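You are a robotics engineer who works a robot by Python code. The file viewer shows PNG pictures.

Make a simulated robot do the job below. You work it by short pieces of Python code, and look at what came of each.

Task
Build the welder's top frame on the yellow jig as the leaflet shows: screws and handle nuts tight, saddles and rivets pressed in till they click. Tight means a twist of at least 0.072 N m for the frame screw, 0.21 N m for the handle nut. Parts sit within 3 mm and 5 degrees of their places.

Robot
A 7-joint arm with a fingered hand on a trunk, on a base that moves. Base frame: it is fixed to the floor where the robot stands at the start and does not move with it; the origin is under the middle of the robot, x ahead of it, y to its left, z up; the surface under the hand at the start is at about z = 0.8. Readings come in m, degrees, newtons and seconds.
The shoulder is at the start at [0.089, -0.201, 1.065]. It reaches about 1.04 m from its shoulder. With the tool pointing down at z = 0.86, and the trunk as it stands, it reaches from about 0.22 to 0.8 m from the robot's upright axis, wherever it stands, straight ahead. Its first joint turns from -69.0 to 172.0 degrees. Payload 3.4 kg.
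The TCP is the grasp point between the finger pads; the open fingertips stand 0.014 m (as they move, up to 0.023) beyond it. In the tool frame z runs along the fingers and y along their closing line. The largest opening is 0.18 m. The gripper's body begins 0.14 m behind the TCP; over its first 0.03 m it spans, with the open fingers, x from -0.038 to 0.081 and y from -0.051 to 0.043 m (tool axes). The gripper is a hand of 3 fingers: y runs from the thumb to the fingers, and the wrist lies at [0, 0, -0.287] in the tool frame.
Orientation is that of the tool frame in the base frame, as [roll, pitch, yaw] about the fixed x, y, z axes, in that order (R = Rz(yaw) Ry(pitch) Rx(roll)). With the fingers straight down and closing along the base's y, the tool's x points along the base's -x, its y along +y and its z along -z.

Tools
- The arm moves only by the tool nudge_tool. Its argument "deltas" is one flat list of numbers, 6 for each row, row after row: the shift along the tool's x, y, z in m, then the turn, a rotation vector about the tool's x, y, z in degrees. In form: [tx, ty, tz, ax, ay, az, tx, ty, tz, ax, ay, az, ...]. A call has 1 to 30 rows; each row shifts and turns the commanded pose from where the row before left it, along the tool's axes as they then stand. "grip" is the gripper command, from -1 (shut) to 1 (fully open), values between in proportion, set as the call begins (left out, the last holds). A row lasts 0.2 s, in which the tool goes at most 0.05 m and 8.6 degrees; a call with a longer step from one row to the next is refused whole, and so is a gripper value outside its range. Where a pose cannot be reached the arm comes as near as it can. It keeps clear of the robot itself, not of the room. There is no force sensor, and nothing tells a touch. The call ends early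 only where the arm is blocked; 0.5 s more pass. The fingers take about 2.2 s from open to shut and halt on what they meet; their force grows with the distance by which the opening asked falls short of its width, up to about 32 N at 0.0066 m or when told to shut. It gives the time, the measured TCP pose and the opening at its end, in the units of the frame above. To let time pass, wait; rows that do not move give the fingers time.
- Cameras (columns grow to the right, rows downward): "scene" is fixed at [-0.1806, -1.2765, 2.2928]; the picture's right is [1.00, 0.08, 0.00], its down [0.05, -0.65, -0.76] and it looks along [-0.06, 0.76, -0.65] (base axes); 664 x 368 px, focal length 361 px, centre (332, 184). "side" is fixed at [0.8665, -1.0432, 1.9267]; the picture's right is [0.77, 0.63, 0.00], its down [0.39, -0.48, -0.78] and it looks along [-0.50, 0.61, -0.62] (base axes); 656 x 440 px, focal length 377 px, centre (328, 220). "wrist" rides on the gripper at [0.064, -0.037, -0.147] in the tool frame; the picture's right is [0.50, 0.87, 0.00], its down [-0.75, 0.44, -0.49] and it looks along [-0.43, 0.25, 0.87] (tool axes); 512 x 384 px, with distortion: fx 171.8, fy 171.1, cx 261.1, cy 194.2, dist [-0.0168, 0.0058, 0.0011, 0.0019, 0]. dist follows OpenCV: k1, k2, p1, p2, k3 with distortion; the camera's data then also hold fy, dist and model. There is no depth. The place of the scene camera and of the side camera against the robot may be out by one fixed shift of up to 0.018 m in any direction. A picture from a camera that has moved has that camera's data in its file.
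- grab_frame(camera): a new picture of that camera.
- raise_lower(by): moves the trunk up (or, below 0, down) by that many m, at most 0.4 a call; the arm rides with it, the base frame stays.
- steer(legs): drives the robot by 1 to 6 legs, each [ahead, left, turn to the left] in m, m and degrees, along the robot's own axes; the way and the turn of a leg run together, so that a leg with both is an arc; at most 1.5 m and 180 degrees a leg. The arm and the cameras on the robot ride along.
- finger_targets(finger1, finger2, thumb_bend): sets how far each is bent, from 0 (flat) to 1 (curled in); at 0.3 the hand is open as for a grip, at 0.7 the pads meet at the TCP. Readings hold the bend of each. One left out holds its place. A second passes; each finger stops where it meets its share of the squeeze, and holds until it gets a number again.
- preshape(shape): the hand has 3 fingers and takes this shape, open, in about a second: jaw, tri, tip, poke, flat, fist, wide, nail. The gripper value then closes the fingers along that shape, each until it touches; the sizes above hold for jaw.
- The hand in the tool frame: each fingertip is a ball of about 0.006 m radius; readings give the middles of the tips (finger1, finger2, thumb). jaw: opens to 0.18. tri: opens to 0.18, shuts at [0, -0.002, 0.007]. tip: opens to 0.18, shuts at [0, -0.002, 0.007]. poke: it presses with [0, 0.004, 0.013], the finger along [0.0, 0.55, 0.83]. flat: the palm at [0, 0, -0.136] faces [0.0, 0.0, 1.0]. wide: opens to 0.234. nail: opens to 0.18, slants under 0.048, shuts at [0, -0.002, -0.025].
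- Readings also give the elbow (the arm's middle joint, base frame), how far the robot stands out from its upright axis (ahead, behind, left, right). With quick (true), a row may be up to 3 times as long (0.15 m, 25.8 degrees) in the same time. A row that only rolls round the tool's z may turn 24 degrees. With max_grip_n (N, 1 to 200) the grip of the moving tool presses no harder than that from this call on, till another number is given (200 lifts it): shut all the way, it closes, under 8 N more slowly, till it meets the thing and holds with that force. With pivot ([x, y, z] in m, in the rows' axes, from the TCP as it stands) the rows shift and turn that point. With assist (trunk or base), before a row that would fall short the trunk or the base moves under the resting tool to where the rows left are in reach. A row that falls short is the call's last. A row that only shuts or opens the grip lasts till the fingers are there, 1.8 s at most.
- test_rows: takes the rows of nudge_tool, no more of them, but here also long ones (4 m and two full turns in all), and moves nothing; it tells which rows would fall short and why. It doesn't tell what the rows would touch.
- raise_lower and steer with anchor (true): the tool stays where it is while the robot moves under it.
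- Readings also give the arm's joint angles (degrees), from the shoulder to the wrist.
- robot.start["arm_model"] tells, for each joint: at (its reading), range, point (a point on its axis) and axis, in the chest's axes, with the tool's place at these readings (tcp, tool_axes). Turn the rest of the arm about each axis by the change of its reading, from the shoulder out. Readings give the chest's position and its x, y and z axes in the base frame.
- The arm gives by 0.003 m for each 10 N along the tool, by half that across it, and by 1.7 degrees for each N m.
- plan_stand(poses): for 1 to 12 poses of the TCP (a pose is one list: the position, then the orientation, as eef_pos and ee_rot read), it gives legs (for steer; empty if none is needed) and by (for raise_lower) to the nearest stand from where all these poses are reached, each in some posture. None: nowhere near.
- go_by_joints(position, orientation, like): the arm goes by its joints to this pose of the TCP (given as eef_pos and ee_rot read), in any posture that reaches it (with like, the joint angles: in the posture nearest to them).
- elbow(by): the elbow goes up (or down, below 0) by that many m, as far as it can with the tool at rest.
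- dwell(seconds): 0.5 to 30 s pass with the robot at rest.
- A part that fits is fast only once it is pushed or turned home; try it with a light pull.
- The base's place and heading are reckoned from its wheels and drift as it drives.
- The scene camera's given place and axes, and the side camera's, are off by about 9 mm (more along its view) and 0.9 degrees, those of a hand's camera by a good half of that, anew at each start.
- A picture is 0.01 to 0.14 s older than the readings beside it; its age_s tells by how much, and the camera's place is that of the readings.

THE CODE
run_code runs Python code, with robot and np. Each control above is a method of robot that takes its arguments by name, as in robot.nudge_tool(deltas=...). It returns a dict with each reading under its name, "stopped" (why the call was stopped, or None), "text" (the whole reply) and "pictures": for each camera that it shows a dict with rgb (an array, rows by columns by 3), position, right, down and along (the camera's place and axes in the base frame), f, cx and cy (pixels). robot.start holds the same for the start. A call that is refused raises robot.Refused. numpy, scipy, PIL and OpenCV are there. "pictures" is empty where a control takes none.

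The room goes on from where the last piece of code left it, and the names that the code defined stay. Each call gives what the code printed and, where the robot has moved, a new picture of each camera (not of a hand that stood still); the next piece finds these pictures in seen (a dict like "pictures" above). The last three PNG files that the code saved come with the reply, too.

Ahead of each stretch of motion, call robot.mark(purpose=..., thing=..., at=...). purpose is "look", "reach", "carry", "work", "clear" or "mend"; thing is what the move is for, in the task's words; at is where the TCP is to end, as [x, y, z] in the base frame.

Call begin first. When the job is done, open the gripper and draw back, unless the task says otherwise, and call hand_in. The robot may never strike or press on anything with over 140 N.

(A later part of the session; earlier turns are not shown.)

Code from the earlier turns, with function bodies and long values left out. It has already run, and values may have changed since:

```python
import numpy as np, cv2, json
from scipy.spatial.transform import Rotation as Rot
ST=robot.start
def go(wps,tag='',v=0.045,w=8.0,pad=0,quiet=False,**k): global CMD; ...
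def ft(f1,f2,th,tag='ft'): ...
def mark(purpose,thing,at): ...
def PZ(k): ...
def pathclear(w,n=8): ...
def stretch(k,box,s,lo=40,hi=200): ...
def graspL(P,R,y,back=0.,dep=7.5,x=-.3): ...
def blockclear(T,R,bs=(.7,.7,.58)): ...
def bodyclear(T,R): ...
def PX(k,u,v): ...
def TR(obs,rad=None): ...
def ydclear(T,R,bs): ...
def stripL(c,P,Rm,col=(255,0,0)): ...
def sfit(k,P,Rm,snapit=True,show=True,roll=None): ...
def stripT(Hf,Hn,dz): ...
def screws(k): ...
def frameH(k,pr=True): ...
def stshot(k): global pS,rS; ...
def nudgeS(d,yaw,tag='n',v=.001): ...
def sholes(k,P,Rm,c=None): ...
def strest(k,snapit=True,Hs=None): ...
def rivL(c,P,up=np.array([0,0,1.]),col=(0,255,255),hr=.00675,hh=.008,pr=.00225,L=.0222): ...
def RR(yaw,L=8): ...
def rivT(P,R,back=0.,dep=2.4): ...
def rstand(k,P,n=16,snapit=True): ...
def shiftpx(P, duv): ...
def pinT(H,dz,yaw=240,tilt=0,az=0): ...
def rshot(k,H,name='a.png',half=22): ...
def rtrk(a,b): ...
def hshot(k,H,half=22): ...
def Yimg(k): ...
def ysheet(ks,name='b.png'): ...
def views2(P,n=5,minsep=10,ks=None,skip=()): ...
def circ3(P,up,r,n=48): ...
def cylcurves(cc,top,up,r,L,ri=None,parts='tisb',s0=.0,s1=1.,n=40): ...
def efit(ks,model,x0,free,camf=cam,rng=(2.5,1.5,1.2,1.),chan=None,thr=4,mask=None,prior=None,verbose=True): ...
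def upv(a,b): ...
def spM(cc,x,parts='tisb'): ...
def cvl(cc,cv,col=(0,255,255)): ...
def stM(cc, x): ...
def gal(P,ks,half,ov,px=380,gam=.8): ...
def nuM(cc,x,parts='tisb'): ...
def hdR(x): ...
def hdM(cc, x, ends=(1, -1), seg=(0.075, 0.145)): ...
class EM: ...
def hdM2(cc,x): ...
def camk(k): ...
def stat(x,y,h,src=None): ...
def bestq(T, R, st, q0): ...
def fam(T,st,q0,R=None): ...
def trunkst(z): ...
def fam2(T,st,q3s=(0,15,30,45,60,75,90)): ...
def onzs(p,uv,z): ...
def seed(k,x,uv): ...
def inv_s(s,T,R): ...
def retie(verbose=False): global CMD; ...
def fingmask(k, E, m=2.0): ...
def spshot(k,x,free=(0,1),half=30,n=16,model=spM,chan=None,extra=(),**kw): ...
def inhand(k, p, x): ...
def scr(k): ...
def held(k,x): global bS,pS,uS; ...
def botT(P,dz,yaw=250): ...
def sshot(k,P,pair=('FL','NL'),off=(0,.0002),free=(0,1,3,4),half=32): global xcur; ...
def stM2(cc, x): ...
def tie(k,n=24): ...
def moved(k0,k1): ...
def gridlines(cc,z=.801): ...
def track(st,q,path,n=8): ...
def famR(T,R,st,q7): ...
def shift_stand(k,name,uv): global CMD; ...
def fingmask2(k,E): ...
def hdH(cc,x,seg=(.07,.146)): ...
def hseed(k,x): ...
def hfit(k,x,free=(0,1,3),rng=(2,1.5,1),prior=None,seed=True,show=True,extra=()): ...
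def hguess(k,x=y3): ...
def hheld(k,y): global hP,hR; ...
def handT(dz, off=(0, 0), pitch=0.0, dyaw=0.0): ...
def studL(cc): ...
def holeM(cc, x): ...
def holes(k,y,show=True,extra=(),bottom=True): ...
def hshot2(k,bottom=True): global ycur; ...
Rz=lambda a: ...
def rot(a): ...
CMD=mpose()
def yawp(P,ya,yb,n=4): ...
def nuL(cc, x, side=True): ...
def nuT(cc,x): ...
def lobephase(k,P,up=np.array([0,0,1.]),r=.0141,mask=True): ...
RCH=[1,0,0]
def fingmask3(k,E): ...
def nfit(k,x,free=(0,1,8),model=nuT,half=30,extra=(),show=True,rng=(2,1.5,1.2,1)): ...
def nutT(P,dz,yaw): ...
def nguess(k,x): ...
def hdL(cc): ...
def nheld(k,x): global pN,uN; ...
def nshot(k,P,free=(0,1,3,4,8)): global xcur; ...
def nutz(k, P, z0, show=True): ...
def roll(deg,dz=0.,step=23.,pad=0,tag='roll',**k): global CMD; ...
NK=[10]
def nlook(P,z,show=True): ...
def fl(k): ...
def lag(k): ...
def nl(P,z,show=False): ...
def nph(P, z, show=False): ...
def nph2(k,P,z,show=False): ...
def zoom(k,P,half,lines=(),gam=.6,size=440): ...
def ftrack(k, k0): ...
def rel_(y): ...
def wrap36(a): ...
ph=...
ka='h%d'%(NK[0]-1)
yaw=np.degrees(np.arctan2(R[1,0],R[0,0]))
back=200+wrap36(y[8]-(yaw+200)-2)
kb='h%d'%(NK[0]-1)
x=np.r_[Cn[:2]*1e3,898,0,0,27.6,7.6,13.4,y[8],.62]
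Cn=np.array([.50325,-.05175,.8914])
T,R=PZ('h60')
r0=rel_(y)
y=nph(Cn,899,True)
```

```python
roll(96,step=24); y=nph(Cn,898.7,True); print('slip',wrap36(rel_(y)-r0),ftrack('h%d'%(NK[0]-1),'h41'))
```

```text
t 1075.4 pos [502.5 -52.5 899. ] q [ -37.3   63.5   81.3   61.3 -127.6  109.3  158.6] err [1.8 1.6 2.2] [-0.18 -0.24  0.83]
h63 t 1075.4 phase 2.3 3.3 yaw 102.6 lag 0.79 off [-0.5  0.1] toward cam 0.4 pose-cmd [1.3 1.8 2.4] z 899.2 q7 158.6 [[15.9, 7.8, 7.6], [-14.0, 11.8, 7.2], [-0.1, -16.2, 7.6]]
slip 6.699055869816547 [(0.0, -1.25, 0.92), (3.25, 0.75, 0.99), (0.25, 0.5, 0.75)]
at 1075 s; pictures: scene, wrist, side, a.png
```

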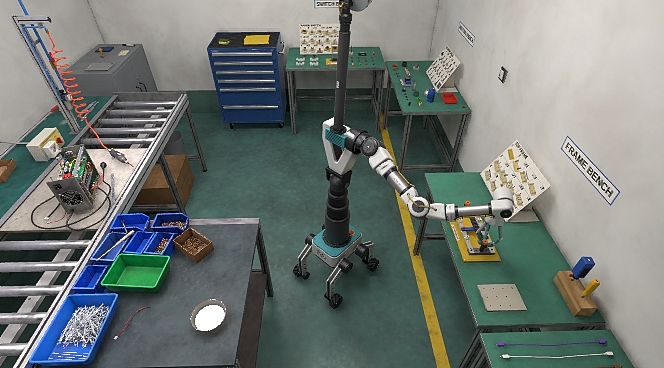

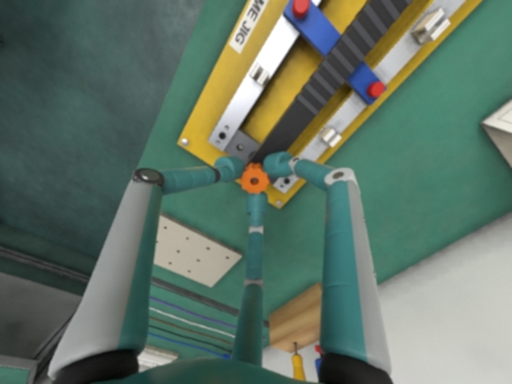

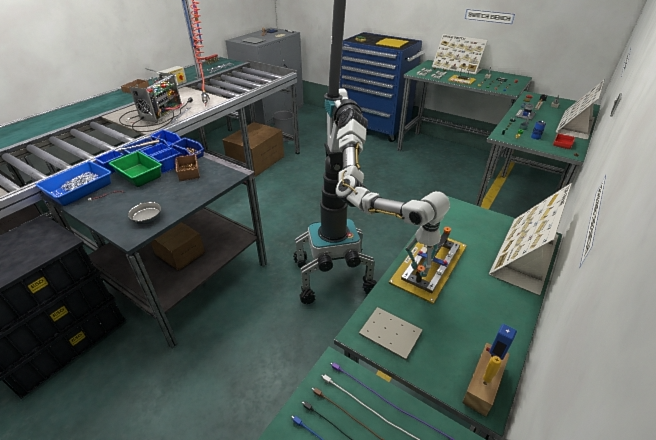

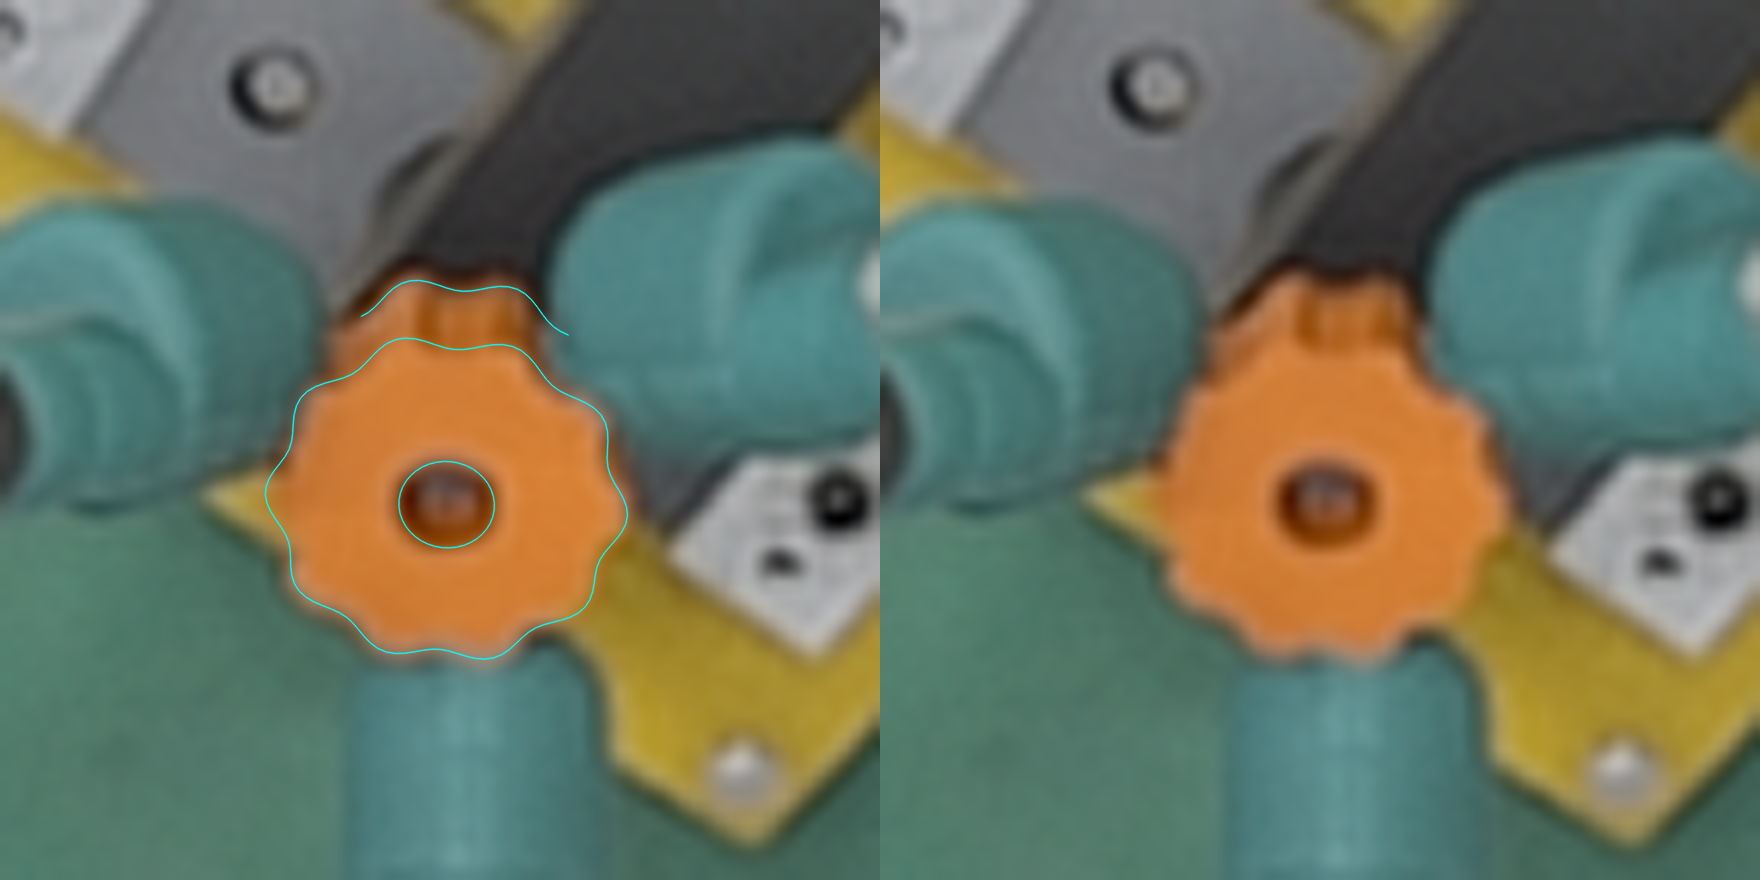

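```python
ft(.62,.62,.62); y=nph(Cn,898.5); ka='h%d'%(NK[0]-1)
T,R=PZ(ka); yaw=np.degrees(np.arctan2(R[1,0],R[0,0])); back=215+wrap36(y[8]-(yaw+215)-1); print('roll back',back)
roll(-back,dz=-3.5); y=nph(Cn,898.5,True); kb='h%d'%(NK[0]-1)
x=np.r_[Cn[:2]*1e3,898,0,0,27.6,7.6,13.4,y[8],.62]
for ch in [RCH,[1,-1,0]]:
    yy,_=efit([ka,kb],nuT,x,[0,1,2,5,8],rng=(1.5,1.2,1,1),chan=ch,verbose=False); print(ch,np.round(yy,2))
print(np.round(PZ(kb)[0]*1e3-yy[:3],1))
```

```text
t 1076.5 None w 0.0279 bend [0.62, 0.62, 0.62] tips [[22.3, 12.4, 6.8], [-20.4, 13.2, 7.6], [-0.2, -24.4, 6.7]] err [2.4 2.1 1.8]
h64 t 1076.5 phase 4.2 4.2 yaw 102.3 lag 0.44 off [-0.5 -0.2] toward cam 0.1 pose-cmd [2.  2.3 1. ] z 897.7 q7 158.9 [[22.3, 12.4, 6.8], [-20.4, 13.2, 7.6], [-0.2, -24.4, 6.7]]
roll back 224.87305280464943
t 1079.3 pos [503.9 -51.7 900.7] q [ -54.6   65.6   83.9   59.8 -113.5  102.6  -62.2] err [3.2 2.3 0.4] [-0.11 -0.15  0.36]
h65 t 1079.3 phase 3.9 3.5 yaw 327.0 lag 0.25 off [ 0.  -0.3] toward cam 0.1 pose-cmd [2.4 2.2 0.8] z 901.0 q7 -62.2 [[20.8, 12.5, 6.8], [-20.4, 13.2, 7.6], [-0.2, -24.4, 6.7]]
[1, 0, 0] [502.93 -52.02 898.33   0.     0.    27.27   7.6   13.4    3.56   0.62]
[1, -1, 0] [502.97 -52.07 897.66   0.     0.    27.82   7.6   13.4    3.84   0.62]
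[0.1 0.3 3.4]
at 1079 s; pictures: scene, wrist, side, a.png
```

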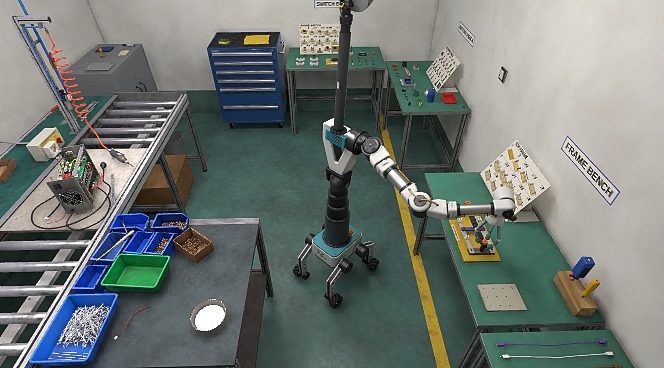

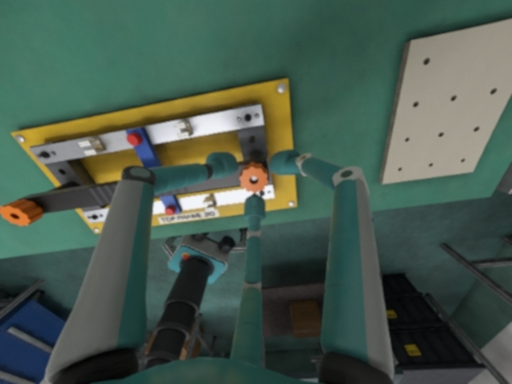

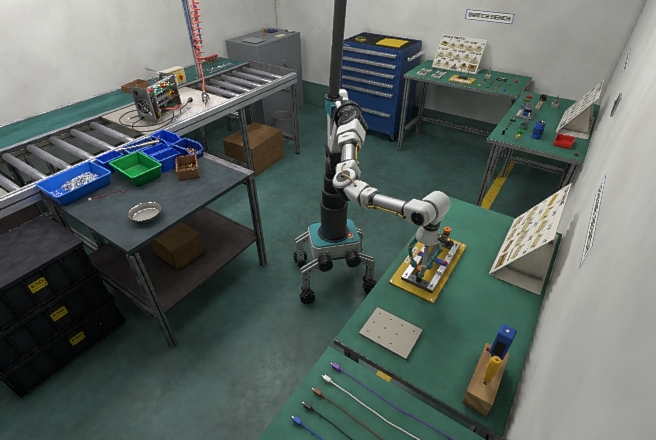

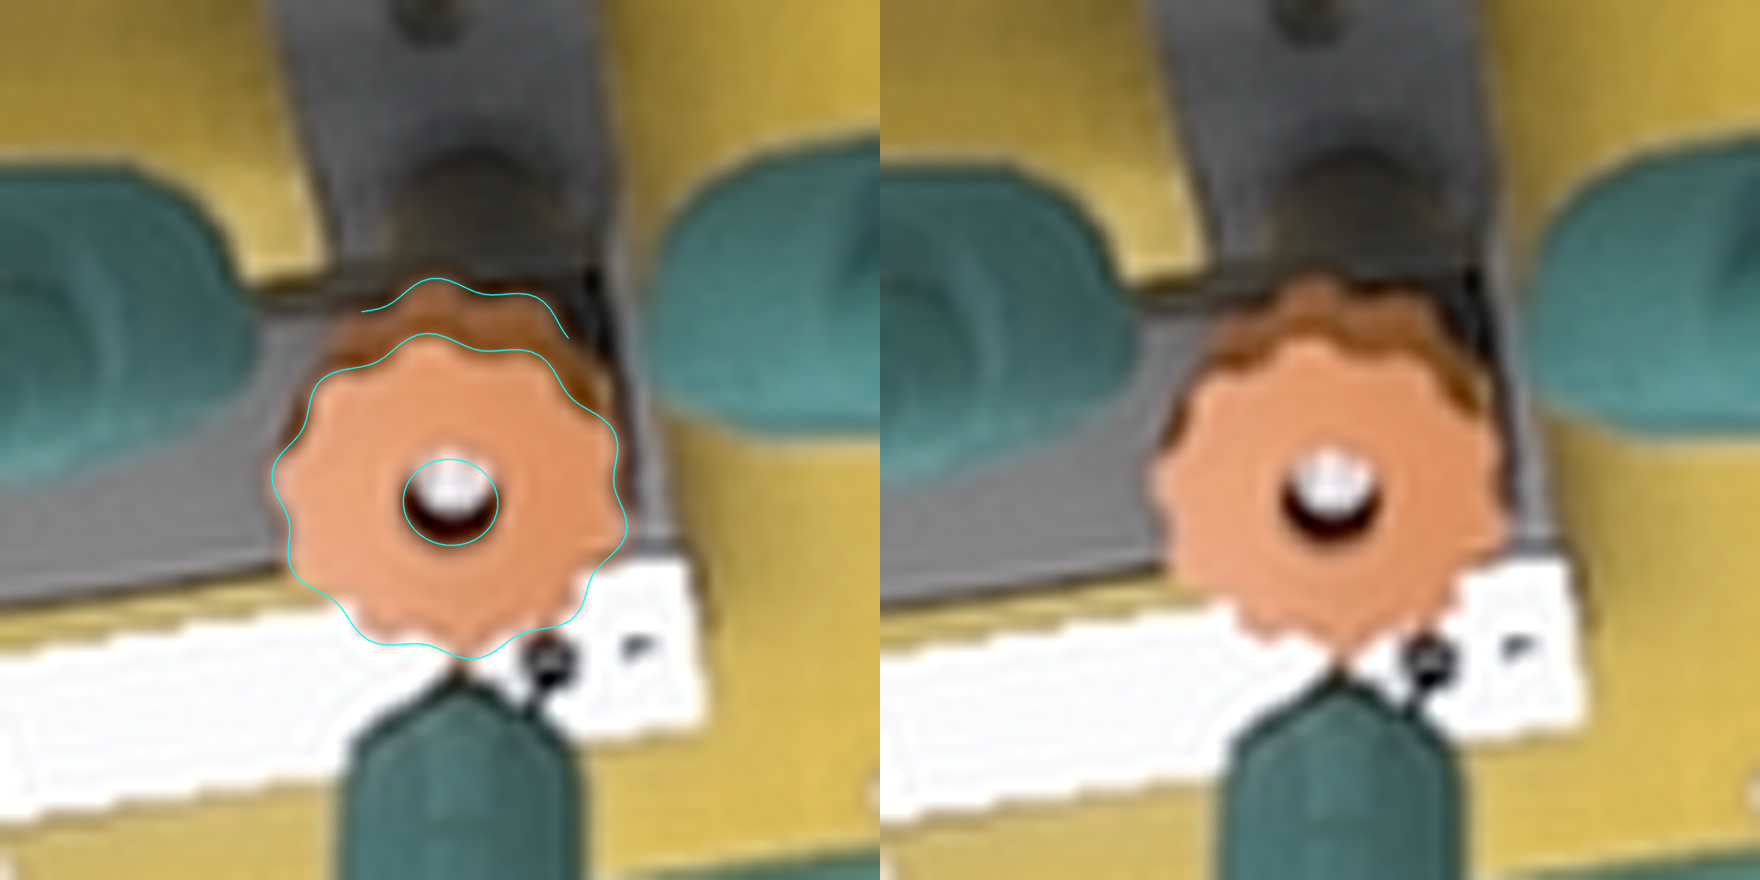

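```python
Cn=np.array([.50295,-.05205,.8914])
ft(.667,.667,.667); y=nph(Cn,898.); ph=y[8]; l0=lag('h%d'%(NK[0]-1)); slip=0
for i in range(8):
    roll(8,dz=4.0 if i==0 else 0); y=nph(Cn,898.,True); adv=wrap36(ph-y[8]); ph=y[8]; slip+=8-adv; l=lag('h%d'%(NK[0]-1))-l0
    print('   nut went %.1f slip %.1f twist %.2f'%(adv,slip,l/1.7),ftrack('h%d'%(NK[0]-1),'h41'))
    if slip>17: break
```

```text
t 1080.4 None w 0.0147 bend [0.65, 0.65, 0.66] tips [[15.2, 8.7, 7.9], [-14.9, 9.1, 8.5], [-0.8, -16.8, 7.7]] err [2.7 2.8 1.7]
h66 t 1080.4 phase 3.3 3.5 yaw 326.9 lag 0.21 off [-0.4  0. ] toward cam -0.4 pose-cmd [2.5 2.7 1.5] z 901.8 q7 -62.1 [[15.2, 8.7, 7.9], [-14.9, 9.1, 8.5], [-0.8, -16.8, 7.7]]
t 1081.4 pos [501.8 -51.5 900.4] q [ -53.8   65.6   83.4   59.5 -113.8  102.5  -54.5] err [1.2 2.5 4.1] [-0.03 -0.19  0.56]
h67 t 1081.4 phase 3.7 3.4 yaw 319.2 lag 0.44 off [-0.1  0.1] toward cam -0.1 pose-cmd [1.7 2.6 3.8] z 900.1 q7 -54.5 [[15.8, 8.2, 7.0], [-14.5, 10.2, 8.4], [0.1, -17.9, 8.5]]
   nut went -0.3 slip 8.3 twist 0.14 [(-0.25, -1.0, 0.99), (2.0, 0.0, 0.99), (-0.25, -0.75, 0.98)]
t 1082.3 pos [503.6 -50.2 900.3] q [ -53.2   65.5   83.3   59.6 -114.2  102.6  -47. ] err [3.  3.8 4. ] [ 0.03 -0.24  0.86]
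h68 t 1082.3 phase 29.2 29.5 yaw 311.6 lag 0.88 off [-0.3  0.3] toward cam -0.4 pose-cmd [3.3 2.9 3.4] z 899.7 q7 -47.0 [[15.5, 10.8, 7.8], [-17.4, 6.2, 7.2], [0.1, -15.5, 7.1]]
   nut went 10.5 slip 5.8 twist 0.40 [(0.0, 1.5, 0.99), (-1.75, -0.25, 0.99), (1.0, 0.25, 0.99)]
t 1083.1 pos [503.5 -50.3 899. ] q [ -52.5   65.3   83.2   59.8 -114.6  102.9  -38.6] err [2.9 3.7 2.7] [ 0.08 -0.31  0.36]
h69 t 1083.1 phase 30.1 31.6 yaw 303.2 lag 0.43 off [-0.3  0.2] toward cam -0.3 pose-cmd [2.4 4.1 2.9] z 899.1 q7 -38.6 [[18.7, 7.5, 7.8], [-13.7, 9.9, 8.1], [-0.6, -17.1, 7.1]]
   nut went -0.9 slip 14.7 twist 0.13 [(0.0, -2.75, 0.99), (3.0, -1.0, 0.99), (0.5, 0.0, 0.99)]
t 1083.9 pos [503.7 -51.4 898.1] q [ -49.5   65.1   82.6   60.1 -117.2  103.8  -31.6] err [3.  2.6 1.8] [-0.17 -0.53  0.96]
h70 t 1083.9 phase 21.9 22.6 yaw 295.7 lag 0.98 off [-0.2  0.4] toward cam -0.4 pose-cmd [3.8 2.4 2.9] z 899.2 q7 -31.6 [[14.2, 9.3, 9.1], [-16.8, 7.7, 8.0], [-0.2, -16.3, 7.5]]
   nut went 8.1 slip 14.6 twist 0.45 [(-1.0, 1.0, 0.99), (-1.5, -0.25, 0.99), (1.75, 0.0, 0.99)]
t 1084.7 pos [503.7 -51.4 898. ] q [ -48.8   65.    82.6   60.1 -117.7  104.2  -23.8] err [3.  2.6 1.7] [ 0.01 -0.52  0.96]
h71 t 1084.7 phase 16.8 16.8 yaw 287.7 lag 0.97 off [-0.4  0.4] toward cam -0.6 pose-cmd [3.8 2.5 2.8] z 899.1 q7 -23.8 [[14.2, 9.3, 9.1], [-16.7, 7.9, 8.3], [-0.2, -16.3, 7.5]]
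   nut went 5.1 slip 17.5 twist 0.45 [(-1.0, 0.5, 0.98), (-1.25, -0.25, 0.99), (1.75, 0.0, 0.99)]
at 1085 s; pictures: scene, wrist, side, a.png
```

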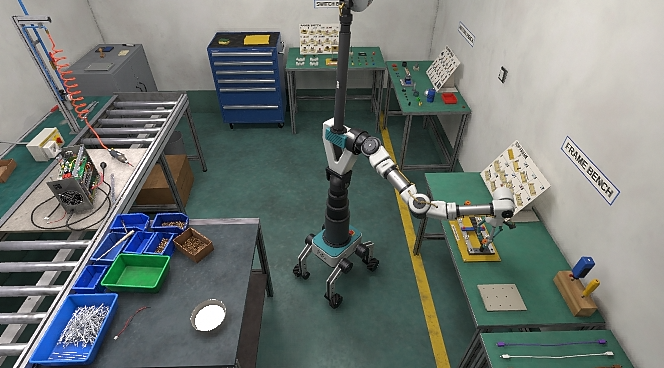

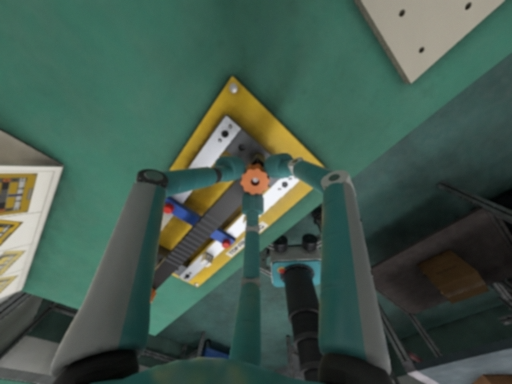

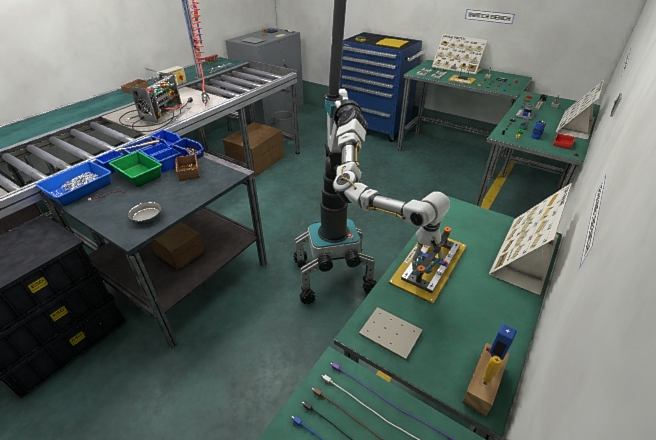

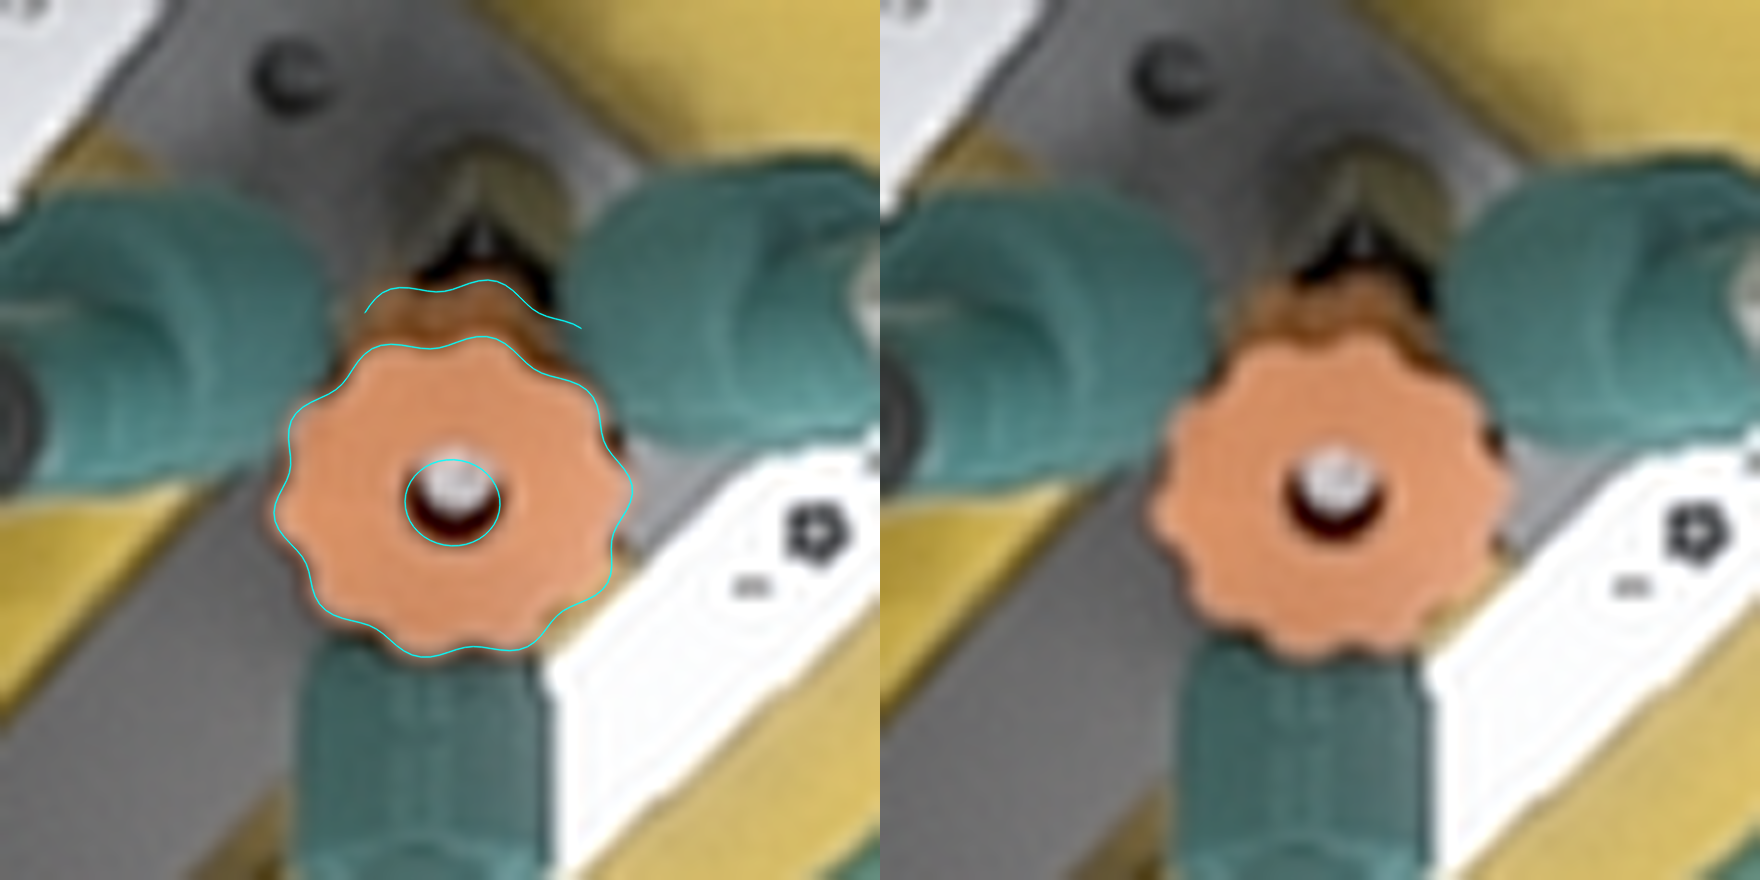

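```python
still=0
for i in range(8):
    roll(9); y=nph(Cn,898.,True); adv=wrap36(ph-y[8]); ph=y[8]; slip+=9-adv; l=lag('h%d'%(NK[0]-1))-l0; f_=ftrack('h%d'%(NK[0]-1),'h41')
    print('   nut went %.1f slip %.1f twist %.2f'%(adv,slip,l/1.7),f_)
    still=still+1 if abs(adv)<2.5 else 0
    if still>=2 or abs(f_[1][0])>7: break
```

```text
t 1085.6 pos [504.5 -49.2 898.5] q [ -48.    65.    82.2   60.  -118.2  104.6  -14.7] err [3.8 4.8 2.2] [-0.   -0.09  0.86]
h72 t 1085.6 phase 17.2 17.5 yaw 278.6 lag 0.86 off [-0.4  0.5] toward cam -0.6 pose-cmd [3.4 3.8 1.9] z 898.2 q7 -14.7 [[18.2, 7.1, 6.3], [-13.4, 12.1, 7.2], [0.3, -16.0, 7.3]]
   nut went -0.4 slip 26.9 twist 0.38 [(0.0, -3.25, 0.98), (2.5, -0.75, 0.98), (0.75, 0.25, 0.99)]
t 1086.4 pos [503.2 -50.1 898.4] q [ -47.2   64.7   82.1   60.3 -118.9  105.    -5.6] err [2.5 3.9 2.1] [-0.09  0.03  0.66]
h73 t 1086.4 phase 16.8 17.4 yaw 269.3 lag 0.61 off [ 0.1 -0. ] toward cam 0.1 pose-cmd [1.7 3.5 1.5] z 897.8 q7 -5.6 [[0.2, 17.1, 4.7], [-13.8, 9.0, 8.0], [0.0, -19.8, 8.6]]
   nut went 0.4 slip 35.5 twist 0.24 [(8.25, 2.0, 0.66), (-0.5, -1.75, 0.96), (-0.5, -1.0, 0.97)]
at 1086 s; pictures: scene, wrist, side, a.png
```

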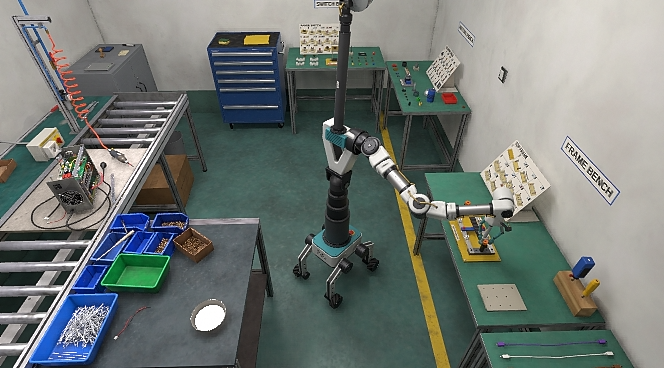

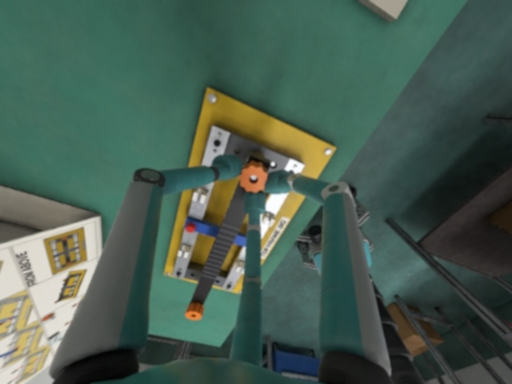

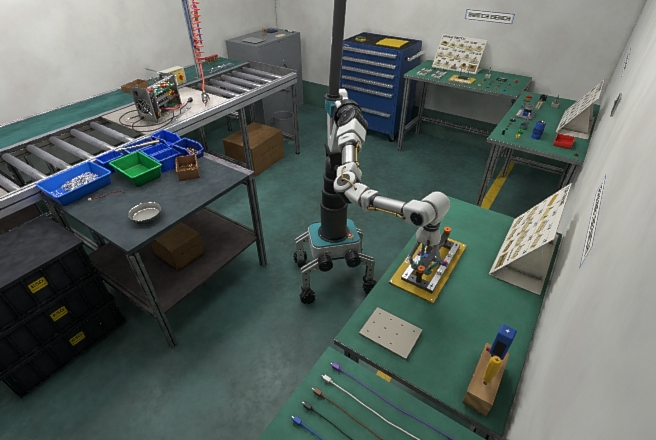

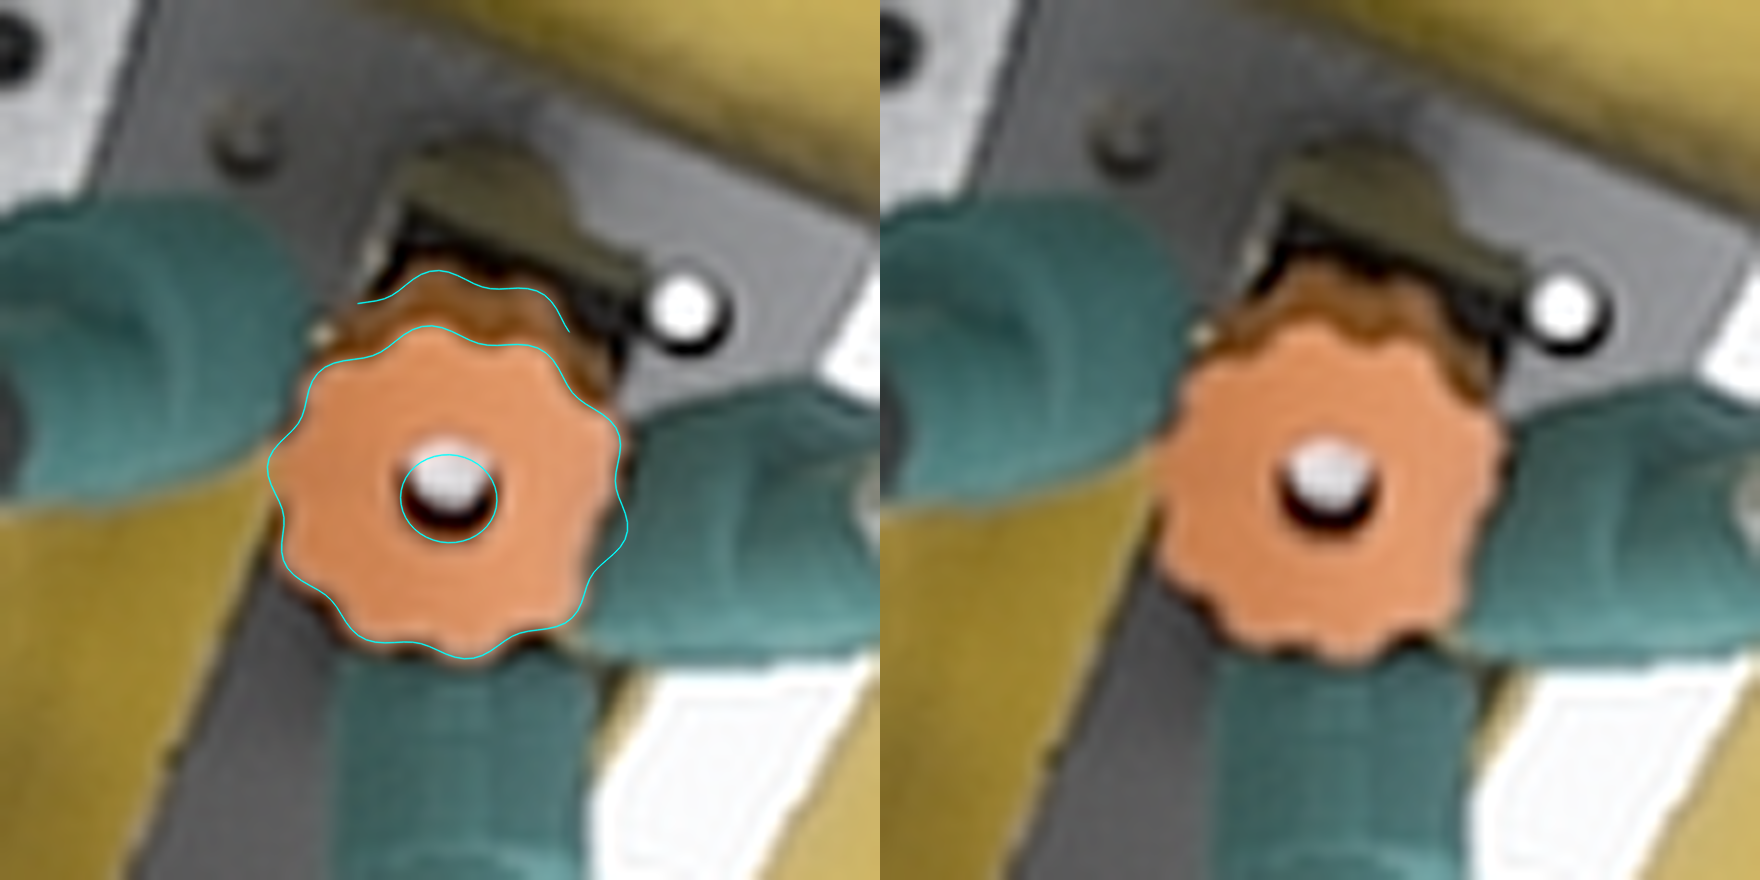

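```python
ft(.62,.62,.62); y=nph(Cn,898.)
T,R=PZ('h%d'%(NK[0]-1)); yaw=np.degrees(np.arctan2(R[1,0],R[0,0])); back=wrap36(y[8]-yaw-2); d=Cn-T; print(back,np.round(d*1e3,1))
go([(CMD[0]+np.r_[np.clip(d[:2],-.0015,.0015)*.8,.005],Rot.from_euler('z',back,degrees=True).as_matrix()@CMD[1])],'n')
y=nph(Cn,898.); print(np.round((PZ('h%d'%(NK[0]-1))[0]-Cn)*1e3,1))
ft(.667,.667,.667); y=nph(Cn,898.)
go([(CMD[0]-[0,0,.0045],CMD[1])],'press',pad=1); y=nph(Cn,898.); ph=y[8]; l0=lag('h%d'%(NK[0]-1)); print(ftrack('h%d'%(NK[0]-1),'h41'))
for i in range(3):
    roll(6); y=nph(Cn,898.,True); adv=wrap36(ph-y[8]); ph=y[8]; l=lag('h%d'%(NK[0]-1))-l0; f_=ftrack('h%d'%(NK[0]-1),'h41')
    print('   nut went %.1f twist %.2f'%(adv,l/1.7),f_)
```

```text
t 1087.4 None w 0.0288 bend [0.62, 0.62, 0.62] tips [[21.3, 13.1, 7.2], [-22.1, 12.8, 7.6], [-0.7, -24.4, 7.9]] err [1.4 2.5 0.7]
h74 t 1087.4 phase 17.8 17.7 yaw 269.1 lag 0.40 off [-0.5 -0.3] toward cam 0.1 pose-cmd [1.9 2.3 0.8] z 897.1 q7 -5.5 [[21.3, 13.1, 7.2], [-22.1, 12.8, 7.6], [-0.7, -24.4, 7.9]]
-1.3497050886807358 [ 0.4 -0.4 -5.7]
t 1088.1 pos [503.6 -51.9 901.3] w 0.0277 q [ -47   65   83   60 -119  106   -4] err [2.6 2.4 0. ] [-0.18  0.04  0.41]
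h75 t 1088.1 phase 18.1 17.7 yaw 267.7 lag 0.32 off [-0.2 -0.4] toward cam 0.3 pose-cmd [2.1 2.4 0.3] z 901.6 q7 -4.1 [[21.1, 12.5, 7.4], [-22.1, 12.8, 7.6], [-0.7, -24.4, 7.9]]
[ 0.1  0.1 10.2]
t 1089.3 None w 0.0152 bend [0.65, 0.65, 0.65] tips [[15.7, 9.1, 8.2], [-15.6, 8.9, 8.2], [0.1, -16.8, 7.0]] err [ 3.2  1.3 -0.2]
h76 t 1089.3 phase 18.4 18.0 yaw 267.6 lag 0.24 off [-0.4 -0.4] toward cam 0.2 pose-cmd [2.4 1.9 0.3] z 901.6 q7 -4.2 [[15.7, 9.1, 8.2], [-15.6, 8.9, 8.2], [0.1, -16.8, 7.0]]
t 1090.3 pos [503.3 -52.2 901.1] w 0.0157 q [ -47   65   82   60 -119  105   -4] err [2.3 2.  4.2] [-0.3  -0.26  0.31]
h77 t 1090.3 phase 18.0 18.1 yaw 267.6 lag 0.26 off [-0.3 -0.2] toward cam 0.1 pose-cmd [1.7 2.5 3.9] z 900.7 q7 -4.2 [[16.3, 8.8, 7.7], [-15.6, 8.9, 8.2], [-0.2, -18.6, 8.5]]
[(-0.25, -0.25, 0.98), (-1.25, -0.5, 0.95), (0.0, -1.0, 0.97)]
t 1091.2 pos [503.1 -51.1 900.2] q [ -46.6   65.    82.2   59.8 -119.5  105.3    1.4] err [2.2 3.1 3.3] [ 0.01 -0.16  0.61]
h78 t 1091.2 phase 17.2 18.3 yaw 262.0 lag 0.62 off [-0.3 -0.4] toward cam 0.3 pose-cmd [2.1 2.8 3.8] z 900.6 q7 1.4 [[16.6, 7.6, 9.5], [-15.0, 10.0, 8.2], [0.3, -17.8, 8.4]]
   nut went 0.8 twist 0.21 [(-0.25, -1.25, 0.98), (-1.0, -1.0, 0.95), (0.25, -0.25, 0.96)]
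t 1092.0 pos [503.5 -51.7 900.1] q [ -46.1   64.9   82.2   59.8 -120.   105.6    7.3] err [2.6 2.5 3.3] [-0.09 -0.13  0.51]
h79 t 1092.0 phase 17.8 17.8 yaw 255.9 lag 0.52 off [-0.4 -0.3] toward cam 0.2 pose-cmd [2.4 2.3 3.1] z 899.9 q7 7.3 [[16.6, 7.6, 9.5], [-15.0, 10.0, 8.2], [0.3, -17.8, 8.4]]
   nut went -0.6 twist 0.15 [(-0.25, -1.25, 0.98), (-1.75, -0.25, 0.94), (-0.25, 0.0, 0.97)]
t 1092.8 pos [503.5 -51.5 900.5] q [ -45.6   64.9   82.2   60.  -120.5  105.8   12.9] err [2.6 2.7 3.7] [-0.12 -0.2   1.01]
h80 t 1092.8 phase 18.4 17.6 yaw 250.3 lag 0.94 off [-0.4 -0.4] toward cam 0.3 pose-cmd [2.4 2.4 3.4] z 900.2 q7 12.9 [[16.5, 6.8, 7.3], [-13.5, 9.5, 8.1], [-0.1, -16.5, 7.7]]
   nut went -0.7 twist 0.39 [(-1.5, -1.5, 0.99), (-1.75, -1.75, 0.9), (1.25, 0.0, 0.97)]
at 1093 s; pictures: scene, wrist, side, a.png
```

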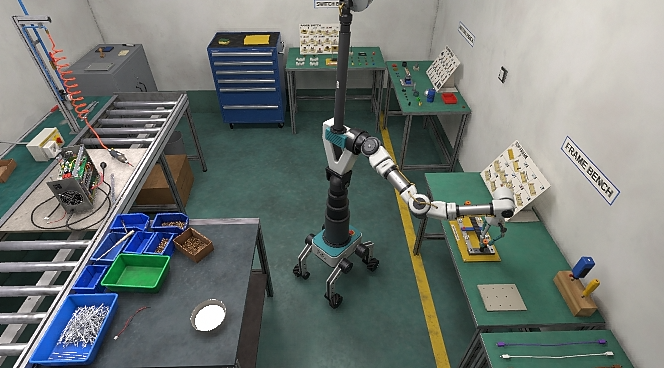

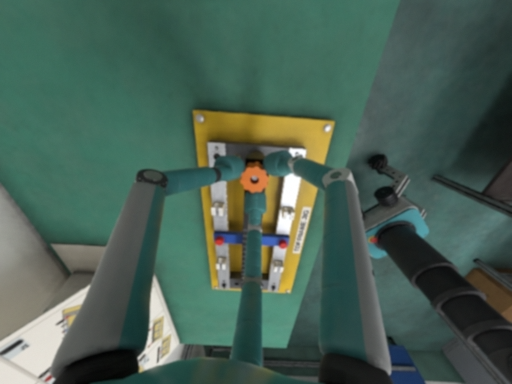

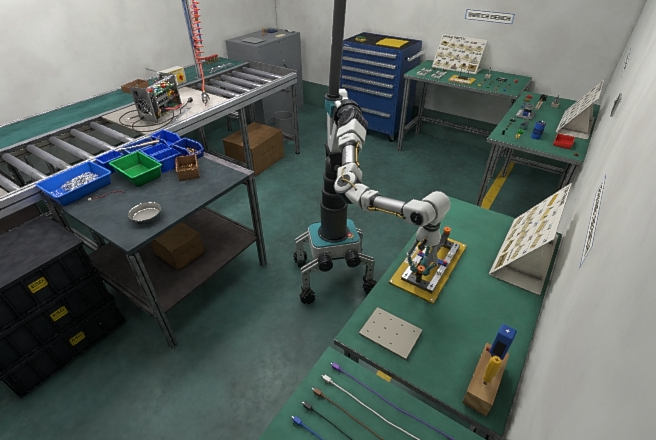

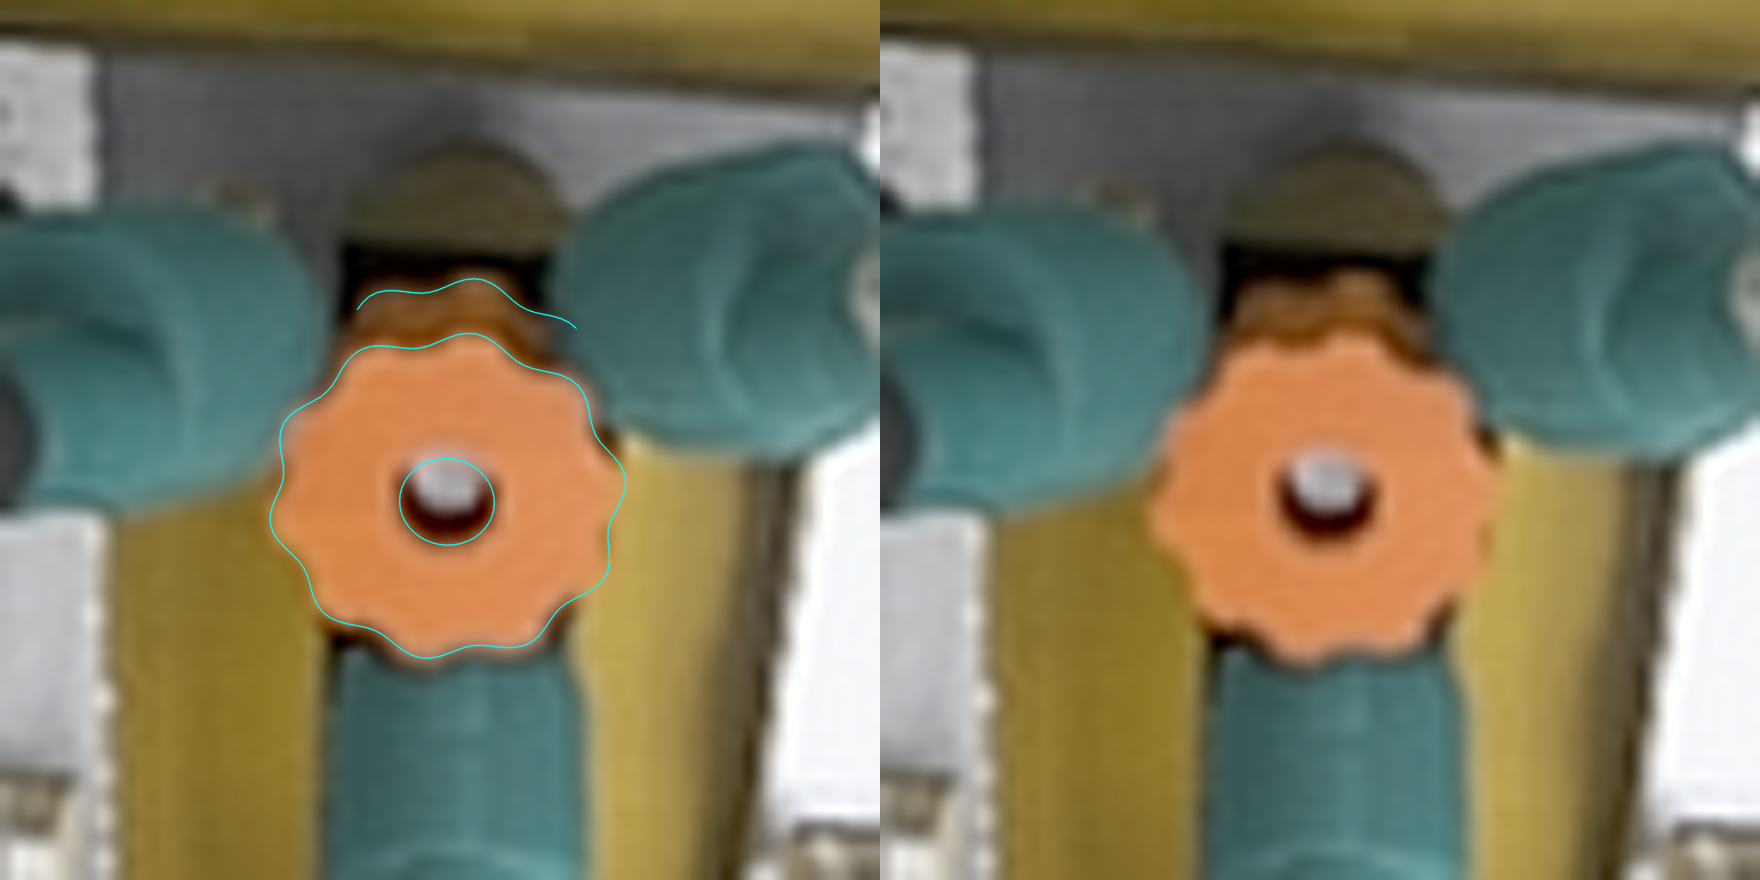

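```python
roll(5); y=nph(Cn,898.); l1=lag('h%d'%(NK[0]-1)); print('   nut went %.1f twist %.2f'%(wrap36(ph-y[8]),(l1-l0)/1.7),ftrack('h%d'%(NK[0]-1),'h41'),ST['joint angles'])
mark('clear','handle nut',CMD[0])
ft(.62,.62,.62); y=nph(Cn,898.,True); l2=lag('h%d'%(NK[0]-1)); print('spring back %.2f deg = %.2f N m'%(l1-l2,(l1-l2)/1.7),ST['joint angles'])
```

```text
t 1093.5 pos [503.  -52.7 898.7] q [ -45.1   64.7   82.    60.  -121.   105.9   18. ] err [2.1 1.5 1.9] [-0.16 -0.05  0.61]
h81 t 1093.5 phase 17.8 16.8 yaw 244.9 lag 0.56 off [-0.4 -0.5] toward cam 0.5 pose-cmd [2.5 1.2 1.3] z 898.1 q7 18.0 [[16.2, 8.3, 7.0], [-16.2, 8.9, 7.1], [0.1, -17.1, 7.8]]
   nut went 0.7 twist 0.17 [(-0.25, -1.25, 0.97), (-2.0, 0.75, 0.88), (-0.75, 0.25, 0.96)] [-45.1, 64.7, 82.0, 60.0, -121.0, 105.9, 18.0]
t 1094.6 None w 0.0277 bend [0.62, 0.62, 0.62] tips [[22.0, 12.4, 6.6], [-21.3, 12.0, 7.6], [-0.5, -25.1, 7.5]] err [3.2 1.3 1. ]
h82 t 1094.6 phase 15.7 15.6 yaw 244.6 lag 0.23 off [-0.4 -0.2] toward cam 0.2 pose-cmd [1.9 1.5 1. ] z 897.8 q7 18.3 [[22.0, 12.4, 6.6], [-21.3, 12.0, 7.6], [-0.5, -25.1, 7.5]]
spring back 0.33 deg = 0.19 N m [-45.0, 64.6, 82.0, 60.2, -120.9, 105.9, 18.3]
at 1095 s; pictures: scene, wrist, side, a.png
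```

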